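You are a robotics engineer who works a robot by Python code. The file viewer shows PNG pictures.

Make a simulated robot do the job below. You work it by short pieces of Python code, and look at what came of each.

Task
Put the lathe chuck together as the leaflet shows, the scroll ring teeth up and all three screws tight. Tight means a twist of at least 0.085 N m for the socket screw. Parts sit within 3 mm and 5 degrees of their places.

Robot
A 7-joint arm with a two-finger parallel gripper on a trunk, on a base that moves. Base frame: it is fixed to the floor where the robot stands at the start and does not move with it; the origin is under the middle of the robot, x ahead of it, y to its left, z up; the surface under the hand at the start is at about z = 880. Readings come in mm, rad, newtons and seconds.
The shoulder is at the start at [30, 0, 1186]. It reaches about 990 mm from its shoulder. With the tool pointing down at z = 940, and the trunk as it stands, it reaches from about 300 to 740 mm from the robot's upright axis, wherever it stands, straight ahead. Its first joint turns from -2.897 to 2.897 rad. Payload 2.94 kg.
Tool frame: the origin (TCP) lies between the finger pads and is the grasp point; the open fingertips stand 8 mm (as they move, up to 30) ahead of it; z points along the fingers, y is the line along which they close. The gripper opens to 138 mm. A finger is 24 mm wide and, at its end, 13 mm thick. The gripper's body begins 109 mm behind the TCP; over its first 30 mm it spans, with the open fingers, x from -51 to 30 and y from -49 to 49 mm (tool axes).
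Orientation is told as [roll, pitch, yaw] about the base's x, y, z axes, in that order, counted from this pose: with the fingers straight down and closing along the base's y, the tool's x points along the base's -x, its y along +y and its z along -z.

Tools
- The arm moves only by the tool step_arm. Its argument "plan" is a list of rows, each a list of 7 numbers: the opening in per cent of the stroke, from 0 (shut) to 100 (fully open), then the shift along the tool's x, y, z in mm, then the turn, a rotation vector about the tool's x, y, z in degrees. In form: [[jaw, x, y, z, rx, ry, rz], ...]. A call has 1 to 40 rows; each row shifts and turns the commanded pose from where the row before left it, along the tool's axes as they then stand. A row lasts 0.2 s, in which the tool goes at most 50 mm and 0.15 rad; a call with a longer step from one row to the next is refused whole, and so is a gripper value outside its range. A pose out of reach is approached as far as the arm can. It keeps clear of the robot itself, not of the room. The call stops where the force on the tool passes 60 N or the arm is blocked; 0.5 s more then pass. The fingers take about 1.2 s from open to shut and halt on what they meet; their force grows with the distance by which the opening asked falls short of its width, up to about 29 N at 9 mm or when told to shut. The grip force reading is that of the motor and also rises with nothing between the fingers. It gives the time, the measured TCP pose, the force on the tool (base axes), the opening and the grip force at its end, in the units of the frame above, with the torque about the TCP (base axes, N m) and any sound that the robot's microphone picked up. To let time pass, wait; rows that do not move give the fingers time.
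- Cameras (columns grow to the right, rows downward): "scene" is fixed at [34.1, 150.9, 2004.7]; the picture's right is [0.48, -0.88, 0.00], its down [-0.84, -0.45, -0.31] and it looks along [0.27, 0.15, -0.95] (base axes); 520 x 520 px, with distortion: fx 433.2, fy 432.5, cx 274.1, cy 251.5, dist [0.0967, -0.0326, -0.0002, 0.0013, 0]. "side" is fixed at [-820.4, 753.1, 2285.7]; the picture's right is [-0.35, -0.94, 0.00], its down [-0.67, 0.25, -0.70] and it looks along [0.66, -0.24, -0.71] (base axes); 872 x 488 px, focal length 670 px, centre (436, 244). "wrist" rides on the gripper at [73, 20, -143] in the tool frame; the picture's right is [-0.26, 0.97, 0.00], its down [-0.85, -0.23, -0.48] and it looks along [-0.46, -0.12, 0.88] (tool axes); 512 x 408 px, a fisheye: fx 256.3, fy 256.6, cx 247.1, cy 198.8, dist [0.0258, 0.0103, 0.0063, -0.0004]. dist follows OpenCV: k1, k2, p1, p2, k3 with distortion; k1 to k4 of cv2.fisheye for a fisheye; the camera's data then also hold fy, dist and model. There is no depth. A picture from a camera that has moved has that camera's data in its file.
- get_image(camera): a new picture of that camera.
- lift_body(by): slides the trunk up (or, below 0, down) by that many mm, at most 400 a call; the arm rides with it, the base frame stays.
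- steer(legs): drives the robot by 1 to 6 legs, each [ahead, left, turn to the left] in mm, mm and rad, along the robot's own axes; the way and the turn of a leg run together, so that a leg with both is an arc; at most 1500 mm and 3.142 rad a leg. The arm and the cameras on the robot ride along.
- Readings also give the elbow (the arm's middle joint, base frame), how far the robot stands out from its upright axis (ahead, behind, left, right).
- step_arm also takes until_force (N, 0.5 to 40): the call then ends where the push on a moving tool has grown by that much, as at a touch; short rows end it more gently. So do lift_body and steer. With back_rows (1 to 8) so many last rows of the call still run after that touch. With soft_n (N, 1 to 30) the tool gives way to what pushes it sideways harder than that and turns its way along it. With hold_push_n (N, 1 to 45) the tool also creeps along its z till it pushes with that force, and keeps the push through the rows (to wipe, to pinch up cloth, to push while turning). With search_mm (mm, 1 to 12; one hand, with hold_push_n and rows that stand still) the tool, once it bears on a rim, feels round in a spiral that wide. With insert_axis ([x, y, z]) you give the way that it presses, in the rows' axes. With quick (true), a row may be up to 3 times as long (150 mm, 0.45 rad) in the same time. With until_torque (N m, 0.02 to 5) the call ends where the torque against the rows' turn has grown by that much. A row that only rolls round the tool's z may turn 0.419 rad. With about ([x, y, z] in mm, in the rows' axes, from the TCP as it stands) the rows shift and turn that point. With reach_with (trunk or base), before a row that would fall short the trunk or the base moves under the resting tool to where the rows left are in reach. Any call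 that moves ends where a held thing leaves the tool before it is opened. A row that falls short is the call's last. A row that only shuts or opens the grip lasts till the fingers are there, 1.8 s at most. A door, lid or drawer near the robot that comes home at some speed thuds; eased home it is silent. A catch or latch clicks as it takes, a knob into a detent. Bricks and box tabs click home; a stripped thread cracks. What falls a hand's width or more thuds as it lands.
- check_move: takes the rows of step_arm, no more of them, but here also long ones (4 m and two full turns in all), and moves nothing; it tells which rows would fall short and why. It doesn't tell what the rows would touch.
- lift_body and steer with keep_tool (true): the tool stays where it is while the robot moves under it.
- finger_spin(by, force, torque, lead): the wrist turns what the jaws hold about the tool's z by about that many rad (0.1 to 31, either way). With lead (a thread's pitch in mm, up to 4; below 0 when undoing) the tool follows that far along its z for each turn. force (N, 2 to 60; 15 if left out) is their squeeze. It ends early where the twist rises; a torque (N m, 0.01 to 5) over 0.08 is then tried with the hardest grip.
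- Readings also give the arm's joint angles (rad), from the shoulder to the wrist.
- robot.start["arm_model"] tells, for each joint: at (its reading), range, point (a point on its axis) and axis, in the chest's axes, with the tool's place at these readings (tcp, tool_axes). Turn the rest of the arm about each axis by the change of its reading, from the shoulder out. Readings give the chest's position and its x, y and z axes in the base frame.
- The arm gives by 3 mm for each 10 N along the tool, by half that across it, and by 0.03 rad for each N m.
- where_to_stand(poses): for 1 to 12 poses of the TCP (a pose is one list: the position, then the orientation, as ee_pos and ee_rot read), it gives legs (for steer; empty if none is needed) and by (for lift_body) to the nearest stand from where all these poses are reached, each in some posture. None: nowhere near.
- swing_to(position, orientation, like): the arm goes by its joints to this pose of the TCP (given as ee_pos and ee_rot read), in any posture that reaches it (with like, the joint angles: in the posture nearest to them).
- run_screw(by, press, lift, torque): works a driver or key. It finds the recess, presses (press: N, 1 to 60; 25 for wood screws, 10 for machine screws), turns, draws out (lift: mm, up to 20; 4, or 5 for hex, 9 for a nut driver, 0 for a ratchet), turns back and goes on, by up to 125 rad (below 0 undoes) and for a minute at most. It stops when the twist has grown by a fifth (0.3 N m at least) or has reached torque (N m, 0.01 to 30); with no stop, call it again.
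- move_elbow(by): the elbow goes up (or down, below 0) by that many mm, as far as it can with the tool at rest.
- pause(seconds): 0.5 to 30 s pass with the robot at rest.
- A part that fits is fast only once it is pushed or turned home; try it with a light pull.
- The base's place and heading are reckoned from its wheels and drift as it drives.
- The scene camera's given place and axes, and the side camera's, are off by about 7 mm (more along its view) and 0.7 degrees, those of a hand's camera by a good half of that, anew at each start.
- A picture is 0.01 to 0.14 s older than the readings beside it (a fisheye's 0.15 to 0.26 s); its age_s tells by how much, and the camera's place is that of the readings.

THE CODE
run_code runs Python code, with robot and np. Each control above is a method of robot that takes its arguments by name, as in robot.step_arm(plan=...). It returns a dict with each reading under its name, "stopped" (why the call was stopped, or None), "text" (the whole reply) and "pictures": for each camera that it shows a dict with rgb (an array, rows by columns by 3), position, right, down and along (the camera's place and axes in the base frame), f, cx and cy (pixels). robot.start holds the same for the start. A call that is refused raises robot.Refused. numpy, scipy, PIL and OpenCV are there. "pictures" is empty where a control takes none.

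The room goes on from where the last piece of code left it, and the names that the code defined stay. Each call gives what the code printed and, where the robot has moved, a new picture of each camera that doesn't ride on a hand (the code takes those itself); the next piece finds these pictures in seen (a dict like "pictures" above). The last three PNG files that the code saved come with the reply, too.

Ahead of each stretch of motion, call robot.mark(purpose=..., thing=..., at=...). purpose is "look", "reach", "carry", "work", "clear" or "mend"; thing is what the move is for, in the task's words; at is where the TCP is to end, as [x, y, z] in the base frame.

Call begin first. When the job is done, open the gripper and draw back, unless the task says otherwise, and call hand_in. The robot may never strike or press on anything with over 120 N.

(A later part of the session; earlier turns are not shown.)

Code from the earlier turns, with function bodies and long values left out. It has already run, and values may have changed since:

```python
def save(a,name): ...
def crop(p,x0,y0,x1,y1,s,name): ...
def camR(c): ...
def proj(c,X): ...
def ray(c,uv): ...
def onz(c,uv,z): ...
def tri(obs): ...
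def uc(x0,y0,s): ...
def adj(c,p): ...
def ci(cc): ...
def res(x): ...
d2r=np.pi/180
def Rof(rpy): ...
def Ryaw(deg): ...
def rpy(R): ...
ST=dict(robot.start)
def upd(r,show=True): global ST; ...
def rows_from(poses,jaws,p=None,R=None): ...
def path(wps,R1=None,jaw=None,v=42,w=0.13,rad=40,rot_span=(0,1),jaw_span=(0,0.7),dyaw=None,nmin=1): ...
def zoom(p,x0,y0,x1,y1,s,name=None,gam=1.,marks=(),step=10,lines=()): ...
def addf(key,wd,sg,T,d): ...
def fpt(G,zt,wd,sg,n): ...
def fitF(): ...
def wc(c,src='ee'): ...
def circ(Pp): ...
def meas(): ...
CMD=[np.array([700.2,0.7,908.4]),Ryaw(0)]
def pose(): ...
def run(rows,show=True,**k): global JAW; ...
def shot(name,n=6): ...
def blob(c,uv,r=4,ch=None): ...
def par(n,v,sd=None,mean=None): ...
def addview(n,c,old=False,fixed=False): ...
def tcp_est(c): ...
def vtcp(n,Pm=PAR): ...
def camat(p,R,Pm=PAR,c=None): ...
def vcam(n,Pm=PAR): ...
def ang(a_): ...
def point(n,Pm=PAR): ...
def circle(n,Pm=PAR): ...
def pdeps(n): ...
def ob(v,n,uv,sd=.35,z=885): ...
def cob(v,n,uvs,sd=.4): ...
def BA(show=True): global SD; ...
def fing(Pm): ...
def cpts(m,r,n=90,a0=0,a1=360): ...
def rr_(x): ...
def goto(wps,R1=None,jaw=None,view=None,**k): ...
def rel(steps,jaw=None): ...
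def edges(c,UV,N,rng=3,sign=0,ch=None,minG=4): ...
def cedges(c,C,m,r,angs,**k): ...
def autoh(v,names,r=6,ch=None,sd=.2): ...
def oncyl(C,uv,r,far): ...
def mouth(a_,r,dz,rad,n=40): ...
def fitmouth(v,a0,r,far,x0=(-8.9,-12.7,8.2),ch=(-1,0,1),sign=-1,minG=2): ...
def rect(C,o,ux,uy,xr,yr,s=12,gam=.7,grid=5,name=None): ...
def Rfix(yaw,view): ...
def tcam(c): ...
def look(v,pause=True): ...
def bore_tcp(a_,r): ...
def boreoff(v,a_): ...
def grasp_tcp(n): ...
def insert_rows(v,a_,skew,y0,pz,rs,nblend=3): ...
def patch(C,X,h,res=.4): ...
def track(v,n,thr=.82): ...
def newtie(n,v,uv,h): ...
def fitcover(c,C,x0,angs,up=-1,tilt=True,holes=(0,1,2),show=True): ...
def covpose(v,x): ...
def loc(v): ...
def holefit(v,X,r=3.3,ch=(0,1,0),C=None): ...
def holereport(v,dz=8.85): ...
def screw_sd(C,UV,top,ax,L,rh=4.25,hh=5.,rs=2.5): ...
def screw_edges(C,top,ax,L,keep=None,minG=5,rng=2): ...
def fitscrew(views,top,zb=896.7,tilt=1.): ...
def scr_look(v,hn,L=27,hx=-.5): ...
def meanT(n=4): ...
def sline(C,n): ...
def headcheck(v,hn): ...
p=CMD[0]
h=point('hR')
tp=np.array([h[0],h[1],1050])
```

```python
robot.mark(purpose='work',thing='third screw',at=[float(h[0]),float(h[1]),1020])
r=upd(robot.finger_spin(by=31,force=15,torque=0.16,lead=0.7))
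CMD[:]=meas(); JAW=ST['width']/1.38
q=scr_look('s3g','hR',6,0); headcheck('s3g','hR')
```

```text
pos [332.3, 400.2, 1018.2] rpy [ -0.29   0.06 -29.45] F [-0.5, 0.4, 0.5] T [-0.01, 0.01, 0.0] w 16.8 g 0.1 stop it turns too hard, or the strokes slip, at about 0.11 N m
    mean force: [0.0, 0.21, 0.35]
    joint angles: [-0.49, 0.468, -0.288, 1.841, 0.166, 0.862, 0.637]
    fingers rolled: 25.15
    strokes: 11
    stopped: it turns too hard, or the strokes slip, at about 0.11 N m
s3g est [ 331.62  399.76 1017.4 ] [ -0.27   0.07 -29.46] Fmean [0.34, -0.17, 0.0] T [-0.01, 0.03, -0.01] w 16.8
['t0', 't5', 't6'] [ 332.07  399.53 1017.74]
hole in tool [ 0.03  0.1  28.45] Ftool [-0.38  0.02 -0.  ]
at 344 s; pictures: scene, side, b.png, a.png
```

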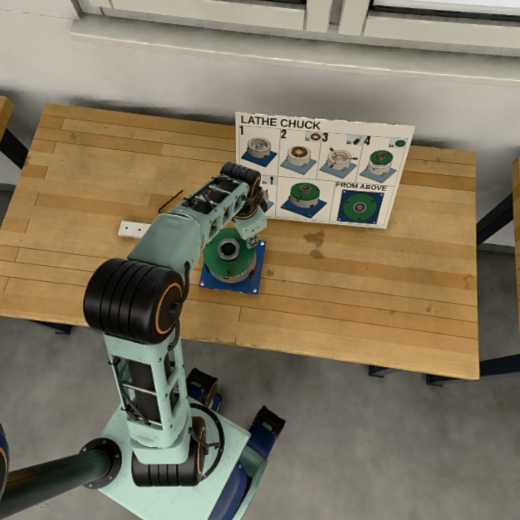

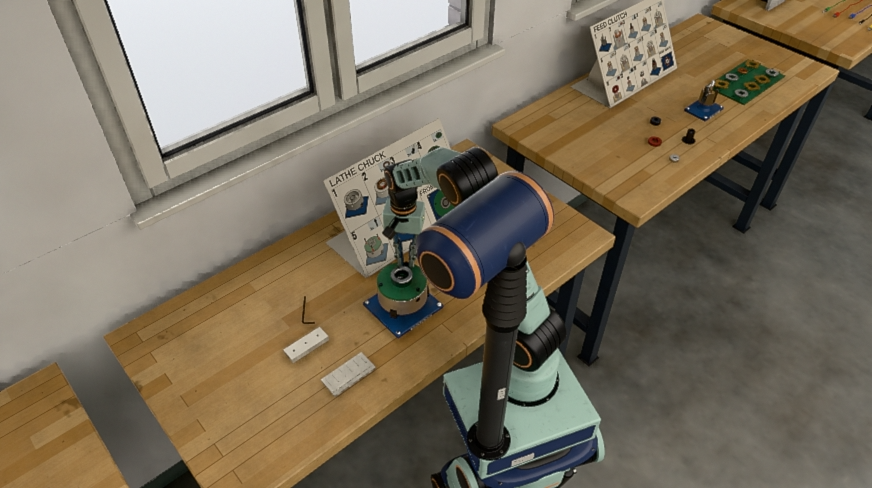

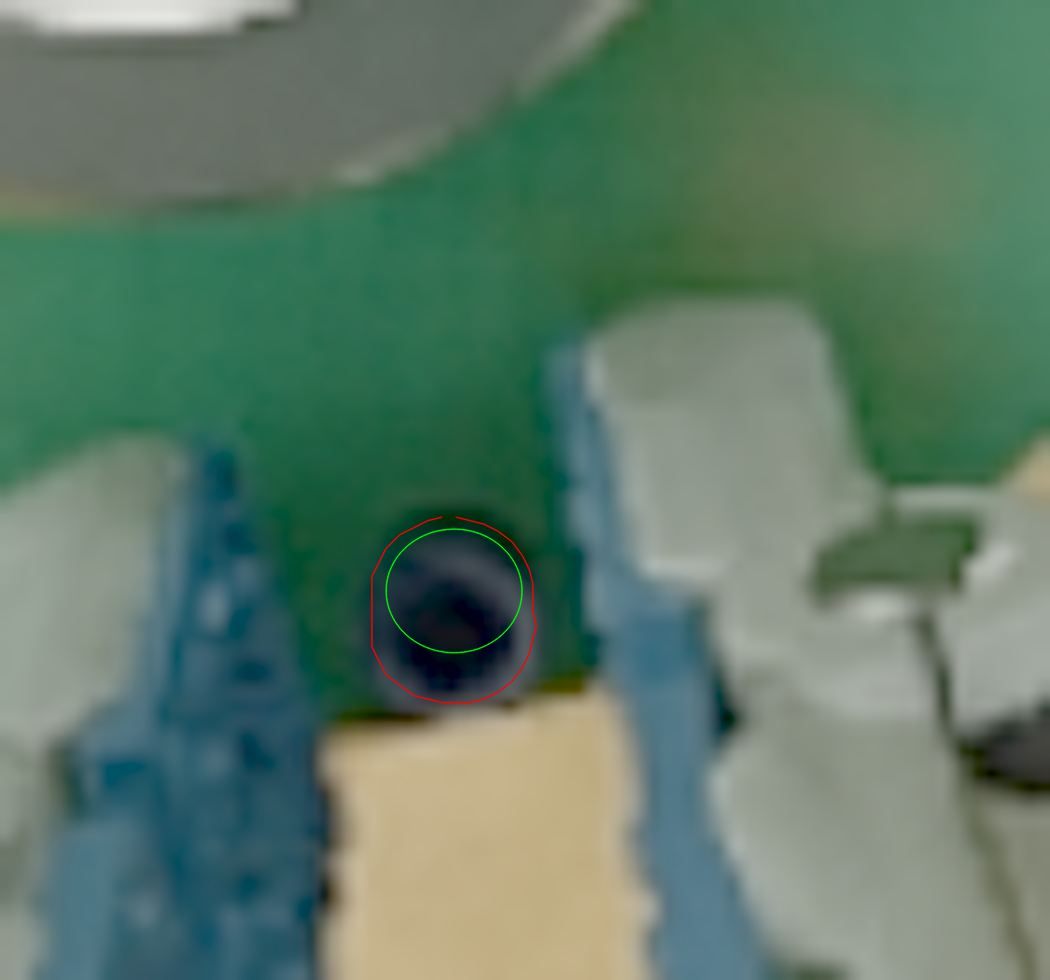

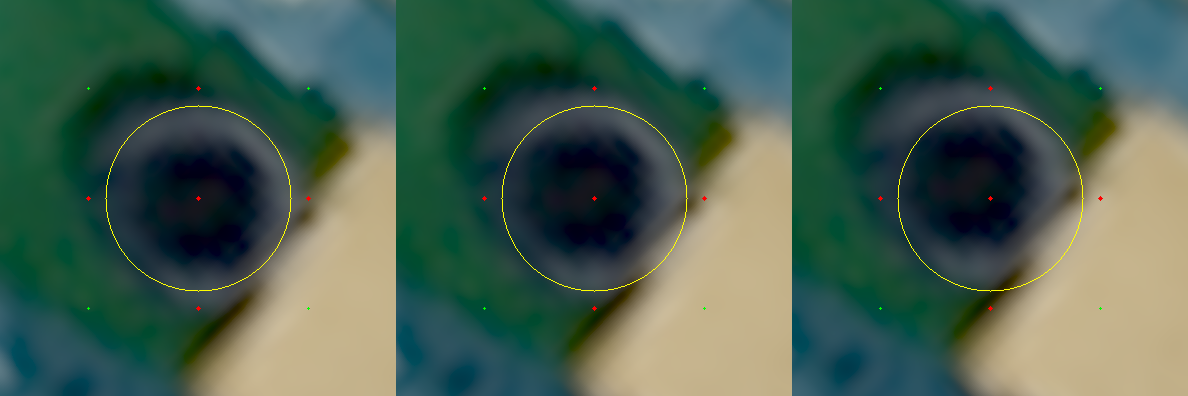

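```python
run([[JAW,0,0,-.7,0,0,0],[0,0,0,0,0,0,0]])
for i in range(4):
    r=run([[0,0,0,0,0,0,2.]]*4,show=False); print(r['ee_pos'],round(r['ee_rot'][2]/d2r,2),r['wrist_force'],r['wrist_torque'],r['width'],r['stopped'],[l for l in r['text'].split('\n') if 'sound' in l or 'heard' in l])
    if r['wrist_torque'][2]>.3: break
meanT(3)
```

```text
pos [332.6, 399.5, 1019.3] rpy [ -0.29   0.06 -29.45] F [-0.1, -0.1, 0.2] T [-0.02, 0.0, 0.04] w 9.4 g 28.5 stop None
    joint angles: [-0.49, 0.466, -0.29, 1.84, 0.164, 0.864, 0.637]
    joints allow a turn about the tool's z of: [3.142, -4.538]
    cmd [ 332.3  400.2 1018.9] [ -0.29   0.06 -29.45]
[332.7, 399.5, 1019.3] -37.3 [0.1, 0.0, -0.4] [-0.01, -0.01, 0.08] 10.1 None []
[332.9, 399.3, 1019.3] -45.21 [-1.9, -0.4, 0.5] [0.01, 0.04, 0.06] 10.1 None []
[334.1, 398.0, 1018.8] -53.46 [-2.4, -3.1, -0.5] [-0.07, 0.01, -0.01] 9.7 None []
[333.7, 398.3, 1018.8] -61.31 [-0.5, -0.4, 0.0] [0.0, 0.03, -0.05] 9.1 None []
Tz [-0.05 -0.03 -0.03 -0.01] [0.002, 0.022, -0.03] [-0.17, -0.18, 0.0] -61.19189251997192
at 351 s; pictures: scene, side
```

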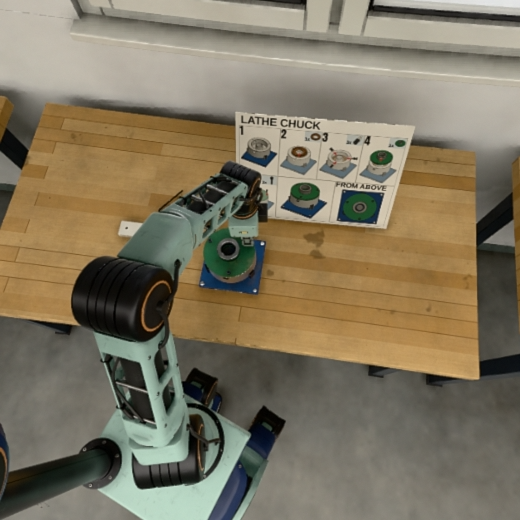

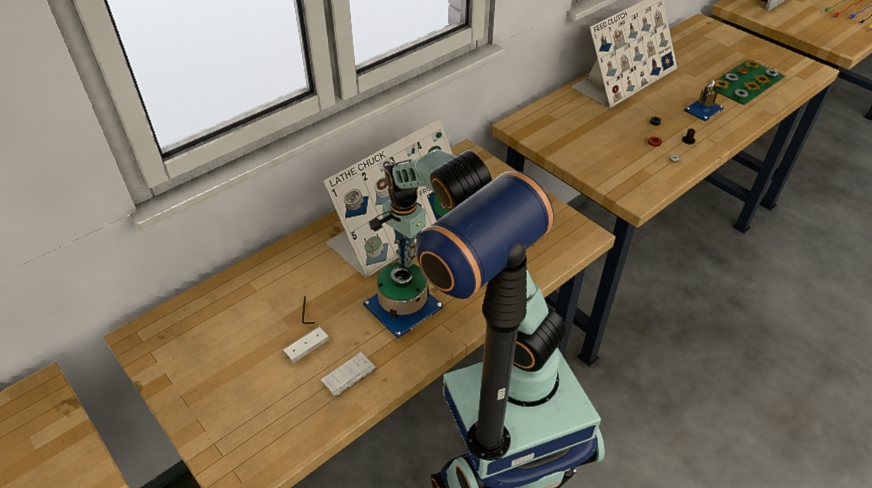

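```python
r=run([[0,0,0,0,0,0,1.]]*10,until_torque=0.19); meanT(2)
```

```text
pos [333.6, 398.4, 1018.7] rpy [  0.06  -0.11 -70.93] F [1.2, 0.0, 3.9] T [0.04, -0.03, 0.09] w 8.8 g 29.4 stop None
    joint angles: [-0.613, 0.483, -0.443, 1.845, 0.26, 0.871, 1.285]
    joints allow a turn about the tool's z of: [2.269, -5.411]
    cmd [ 332.3  400.2 1018.9] [ -0.25  -0.15 -71.45]
Tz [0.09 0.08 0.07] [0.03, -0.047, 0.08] [2.73, 0.98, 2.42] -71.3332454937875
at 354 s; pictures: scene, side
```

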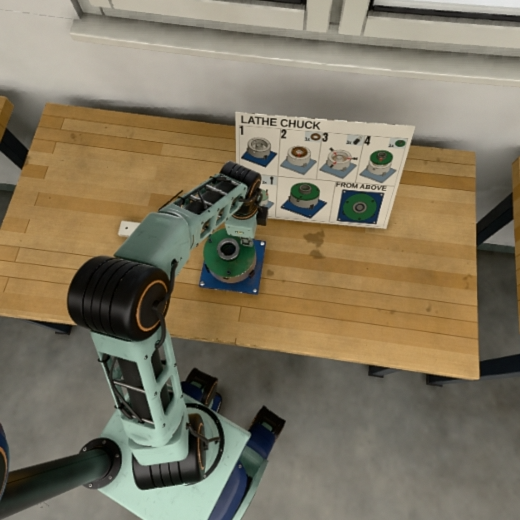

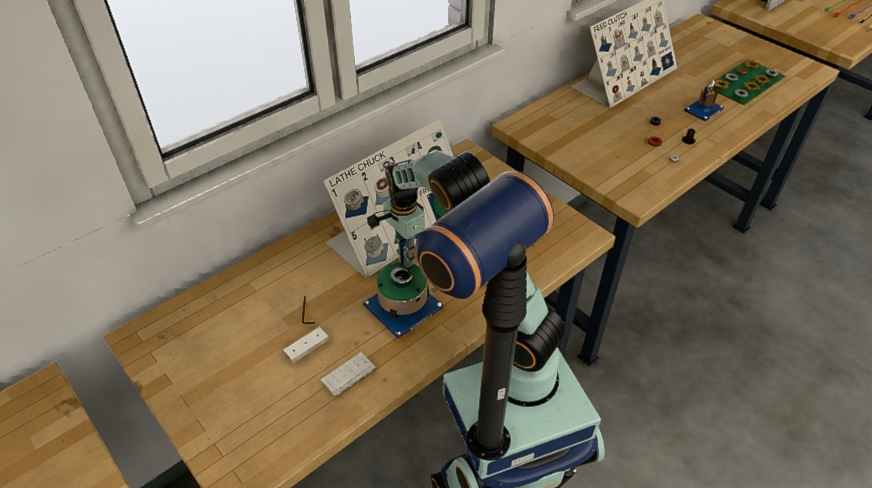

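```python
for i in range(5):
    r=run([[0,0,0,0,0,0,.6]]*2,show=False); print(r['time_s'],r['ee_pos'],round(r['ee_rot'][2]/d2r,2),r['wrist_force'],r['wrist_torque'],r['width'],r['grasp_force'],r['stopped'])
    if r['wrist_torque'][2]>.17: break
print(r['text'])
q=scr_look('s3h','hR',6,0)
```

```text
354.6 [333.7, 398.5, 1018.7] -72.25 [0.7, -0.1, 0.7] [0.03, -0.04, 0.06] 8.8 28.8 None
355.2 [333.6, 398.5, 1018.7] -73.63 [0.3, -0.1, 0.5] [0.01, -0.03, 0.2] 8.8 29.3 None
time_s: 355.2
ee_pos: [333.6, 398.5, 1018.7]
ee_rot: [-0.006, -0.003, -1.285]
wrist_force: [0.3, -0.1, 0.5]
wrist_torque: [0.01, -0.03, 0.2]
width: 8.8
grasp_force: 29.3
joint angles: [-0.62, 0.489, -0.454, 1.841, 0.265, 0.878, 1.326]
elbow: [48.1, 380.6, 1488.8]
joints allow a turn about the tool's z of: [2.269, -5.411]
trunk travel left (down, up): [-407.0, 47.0]
robot x, y, heading: [-151.4, 280.8, 0.004]
stands out: [541.0, 283.0, 283.0, 283.0]
chest position: [-154.0, 278.9, 1186.6]
chest axes: [[1.0, 0.0006, 0.0], [-0.0006, 1.0, 0.0], [0.0, 0.0, 1.0]]
s3h est [ 333.39  399.08 1018.68] [ -0.25  -0.29 -73.79] Fmean [0.21, 0.45, 0.16] T [-0.02, 0.01, 0.09] w 8.8
['t4'] [ 333.01  399.12 1018.5 ]
hole in tool [ 0.8  -0.7  29.19] Ftool [ 0.37  0.33 -0.16]
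at 356 s; pictures: scene, side, b.png
```

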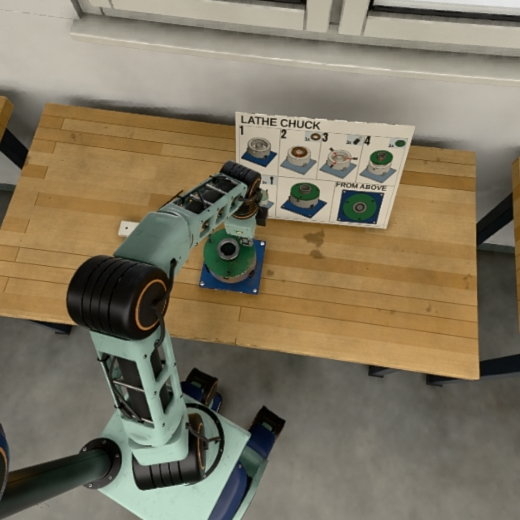

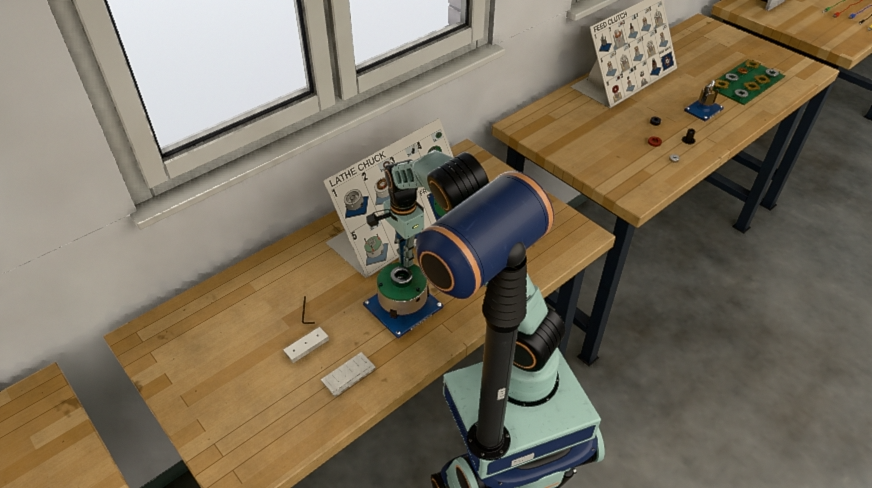

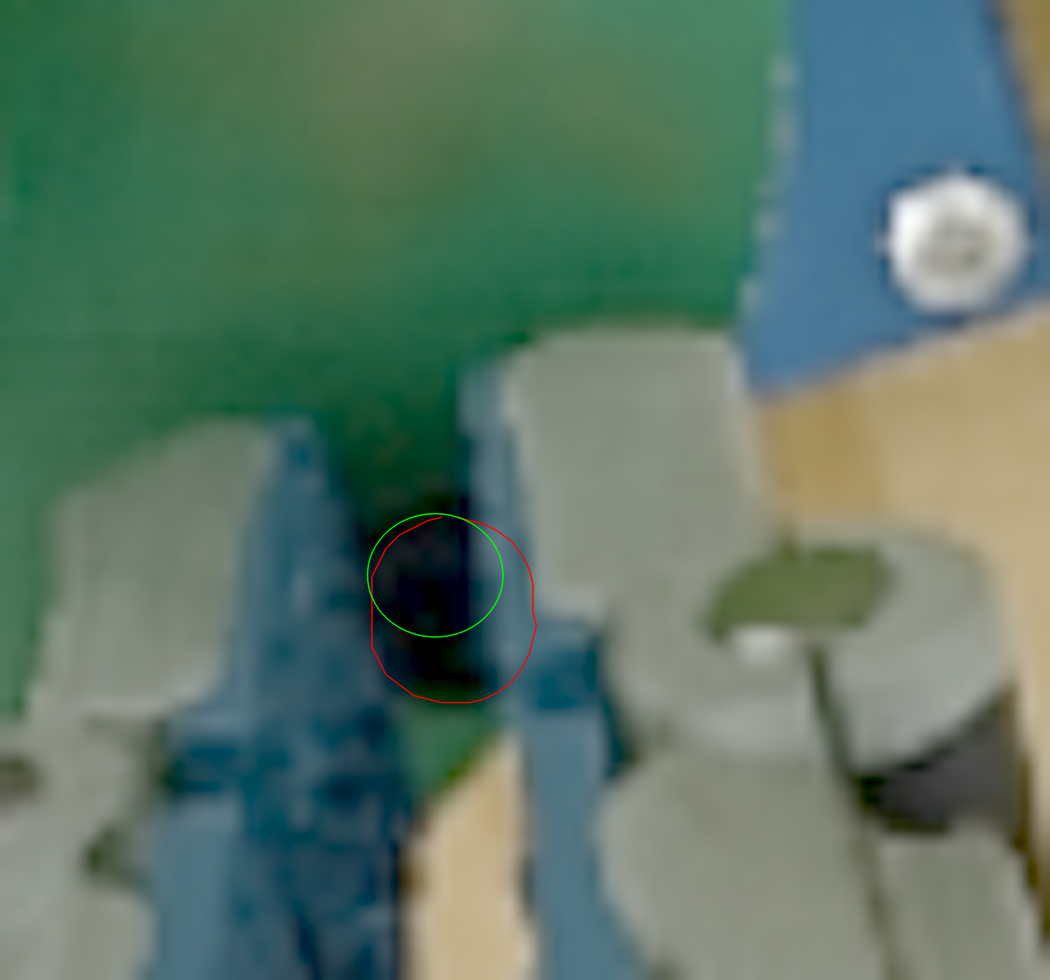

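```python
import inspect
print(CMD)
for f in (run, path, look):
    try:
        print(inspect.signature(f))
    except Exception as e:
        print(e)
rows_ = path([CMD[0]+np.array([0,0,70.]),[220,390,1150]],None,60,jaw_span=(.45,1),v=36)
print(np.round(np.array(rows_),1))
print(CMD, JAW)
```

```text
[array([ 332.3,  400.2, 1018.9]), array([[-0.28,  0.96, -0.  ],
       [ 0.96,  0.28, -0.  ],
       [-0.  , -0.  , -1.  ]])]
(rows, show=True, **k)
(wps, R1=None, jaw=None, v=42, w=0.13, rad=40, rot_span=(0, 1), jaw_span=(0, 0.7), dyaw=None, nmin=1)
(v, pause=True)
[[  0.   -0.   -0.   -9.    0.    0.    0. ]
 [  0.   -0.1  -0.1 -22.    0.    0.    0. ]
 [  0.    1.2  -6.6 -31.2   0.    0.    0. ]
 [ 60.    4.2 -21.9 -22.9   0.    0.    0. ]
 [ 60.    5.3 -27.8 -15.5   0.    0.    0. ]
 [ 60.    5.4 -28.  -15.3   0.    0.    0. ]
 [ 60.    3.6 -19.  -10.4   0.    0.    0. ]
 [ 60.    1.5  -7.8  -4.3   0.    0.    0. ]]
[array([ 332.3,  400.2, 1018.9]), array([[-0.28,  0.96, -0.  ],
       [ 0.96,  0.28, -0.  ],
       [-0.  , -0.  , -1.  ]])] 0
at 356 s; pictures: none, as the robot has not moved
```

```python
robot.mark(purpose='clear',thing='third screw',at=[220,390,1150])
run([[12,0,0,0,0,0,0]])
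print(JAW)
p=CMD[0]
rows_=path([p+np.array([0,0,70.]),[220,390,1150]],None,60,jaw_span=(.45,1),v=36)
for r_ in rows_:
    if r_[0]<12: r_[0]=12
run(rows_)
c_=robot.get_image(camera='wrist')['pictures']['wrist']
zoom(c_,0,0,512,408,2.5,'a.png',.8)
```

```text
pos [333.6, 398.4, 1018.7] rpy [ -0.29  -0.29 -73.74] F [0.0, 0.3, -0.1] T [-0.01, -0.02, 0.01] w 16.7 g 0.1 stop None
    mean force: [0.05, 0.15, 0.08]
    joint angles: [-0.621, 0.489, -0.454, 1.841, 0.265, 0.878, 1.328]
    joints allow a turn about the tool's z of: [2.269, -5.411]
    cmd [ 332.3  400.2 1018.9] [ -0.24  -0.16 -73.85]
12
pos [218.3, 388.2, 1149.5] rpy [  0.11  -0.34 -73.68] F [-0.1, 0.8, 0.7] T [-0.01, 0.01, 0.0] w 82.8 g 0.1 stop None
    joint angles: [-0.791, -0.009, -0.475, 2.042, -0.01, 1.107, 1.606]
    joints allow a turn about the tool's z of: [1.396, -4.538]
    cmd [ 220.  390. 1150.] [ -0.24  -0.16 -73.85]
at 358 s; pictures: scene, side, a.png
```

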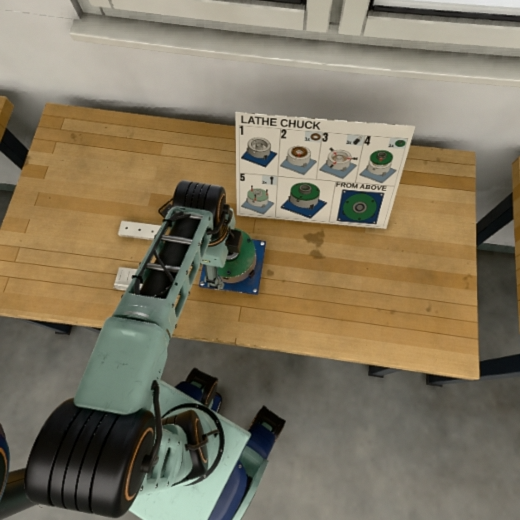

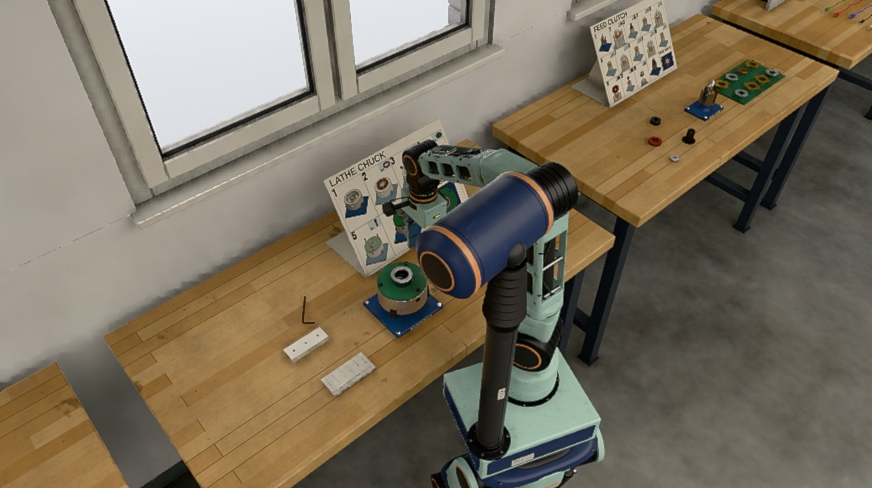

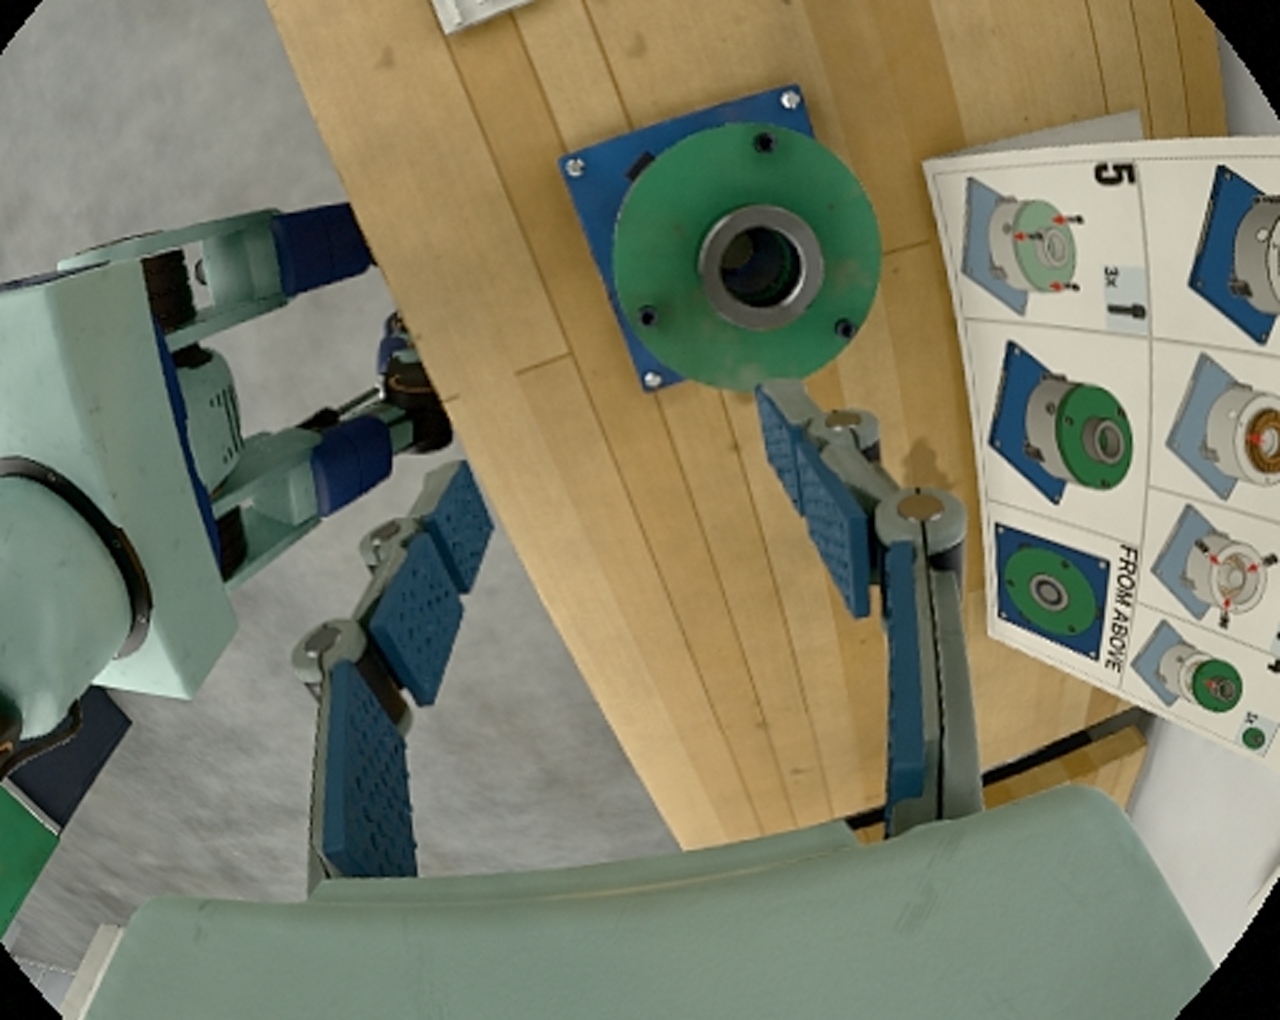

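```python
c_=robot.get_image(camera='wrist')['pictures']['wrist']
zoom(c_,210,20,370,170,6,'a.png',.7)
zoom(c_,380,50,512,290,4,'b.png',.9)
s_=robot.get_image(camera='side')['pictures']['side']
zoom(s_,350,245,455,345,9,'c.png',.7)
```

```text
at 358 s; pictures: a.png, b.png, c.png
```

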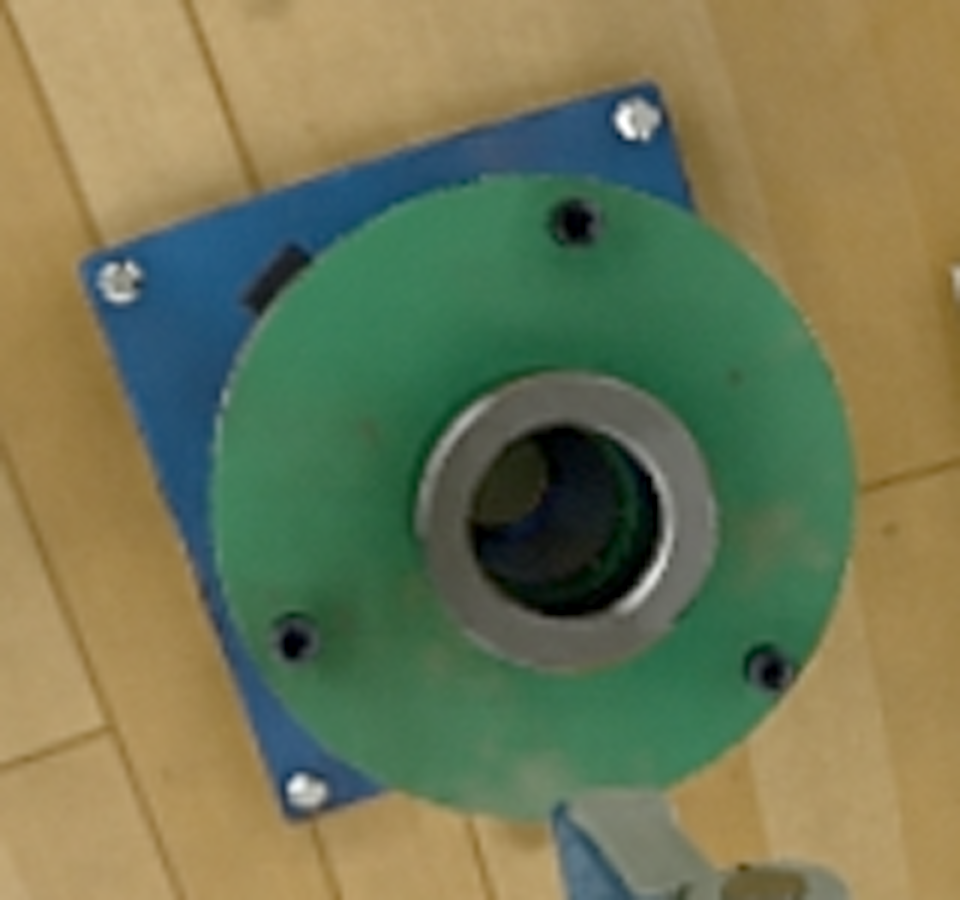

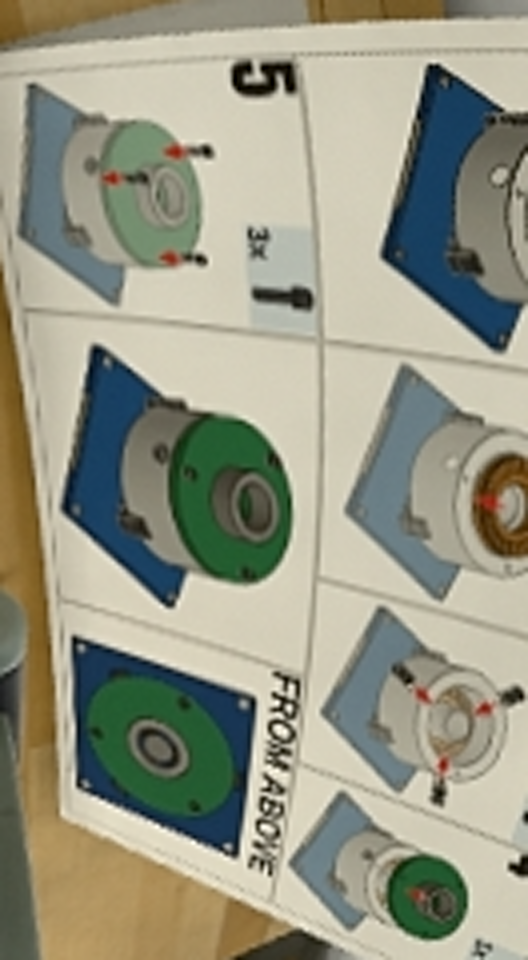

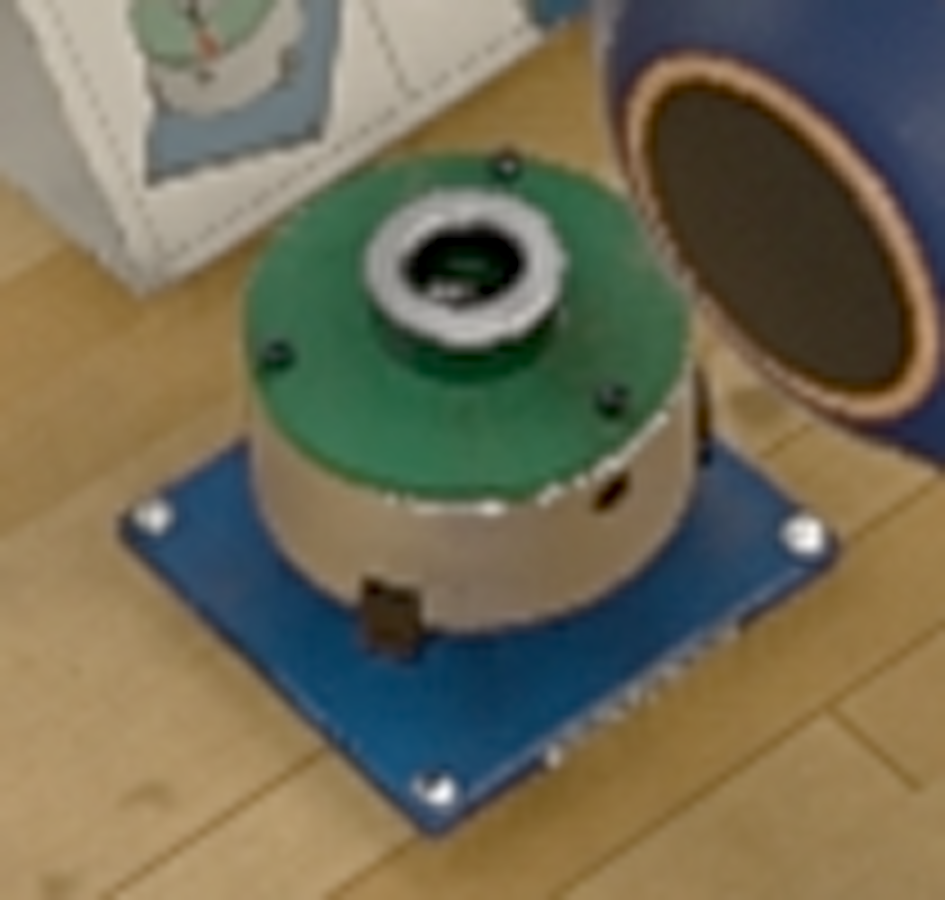

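Request:
hand_in()

```text
Handed in.
```

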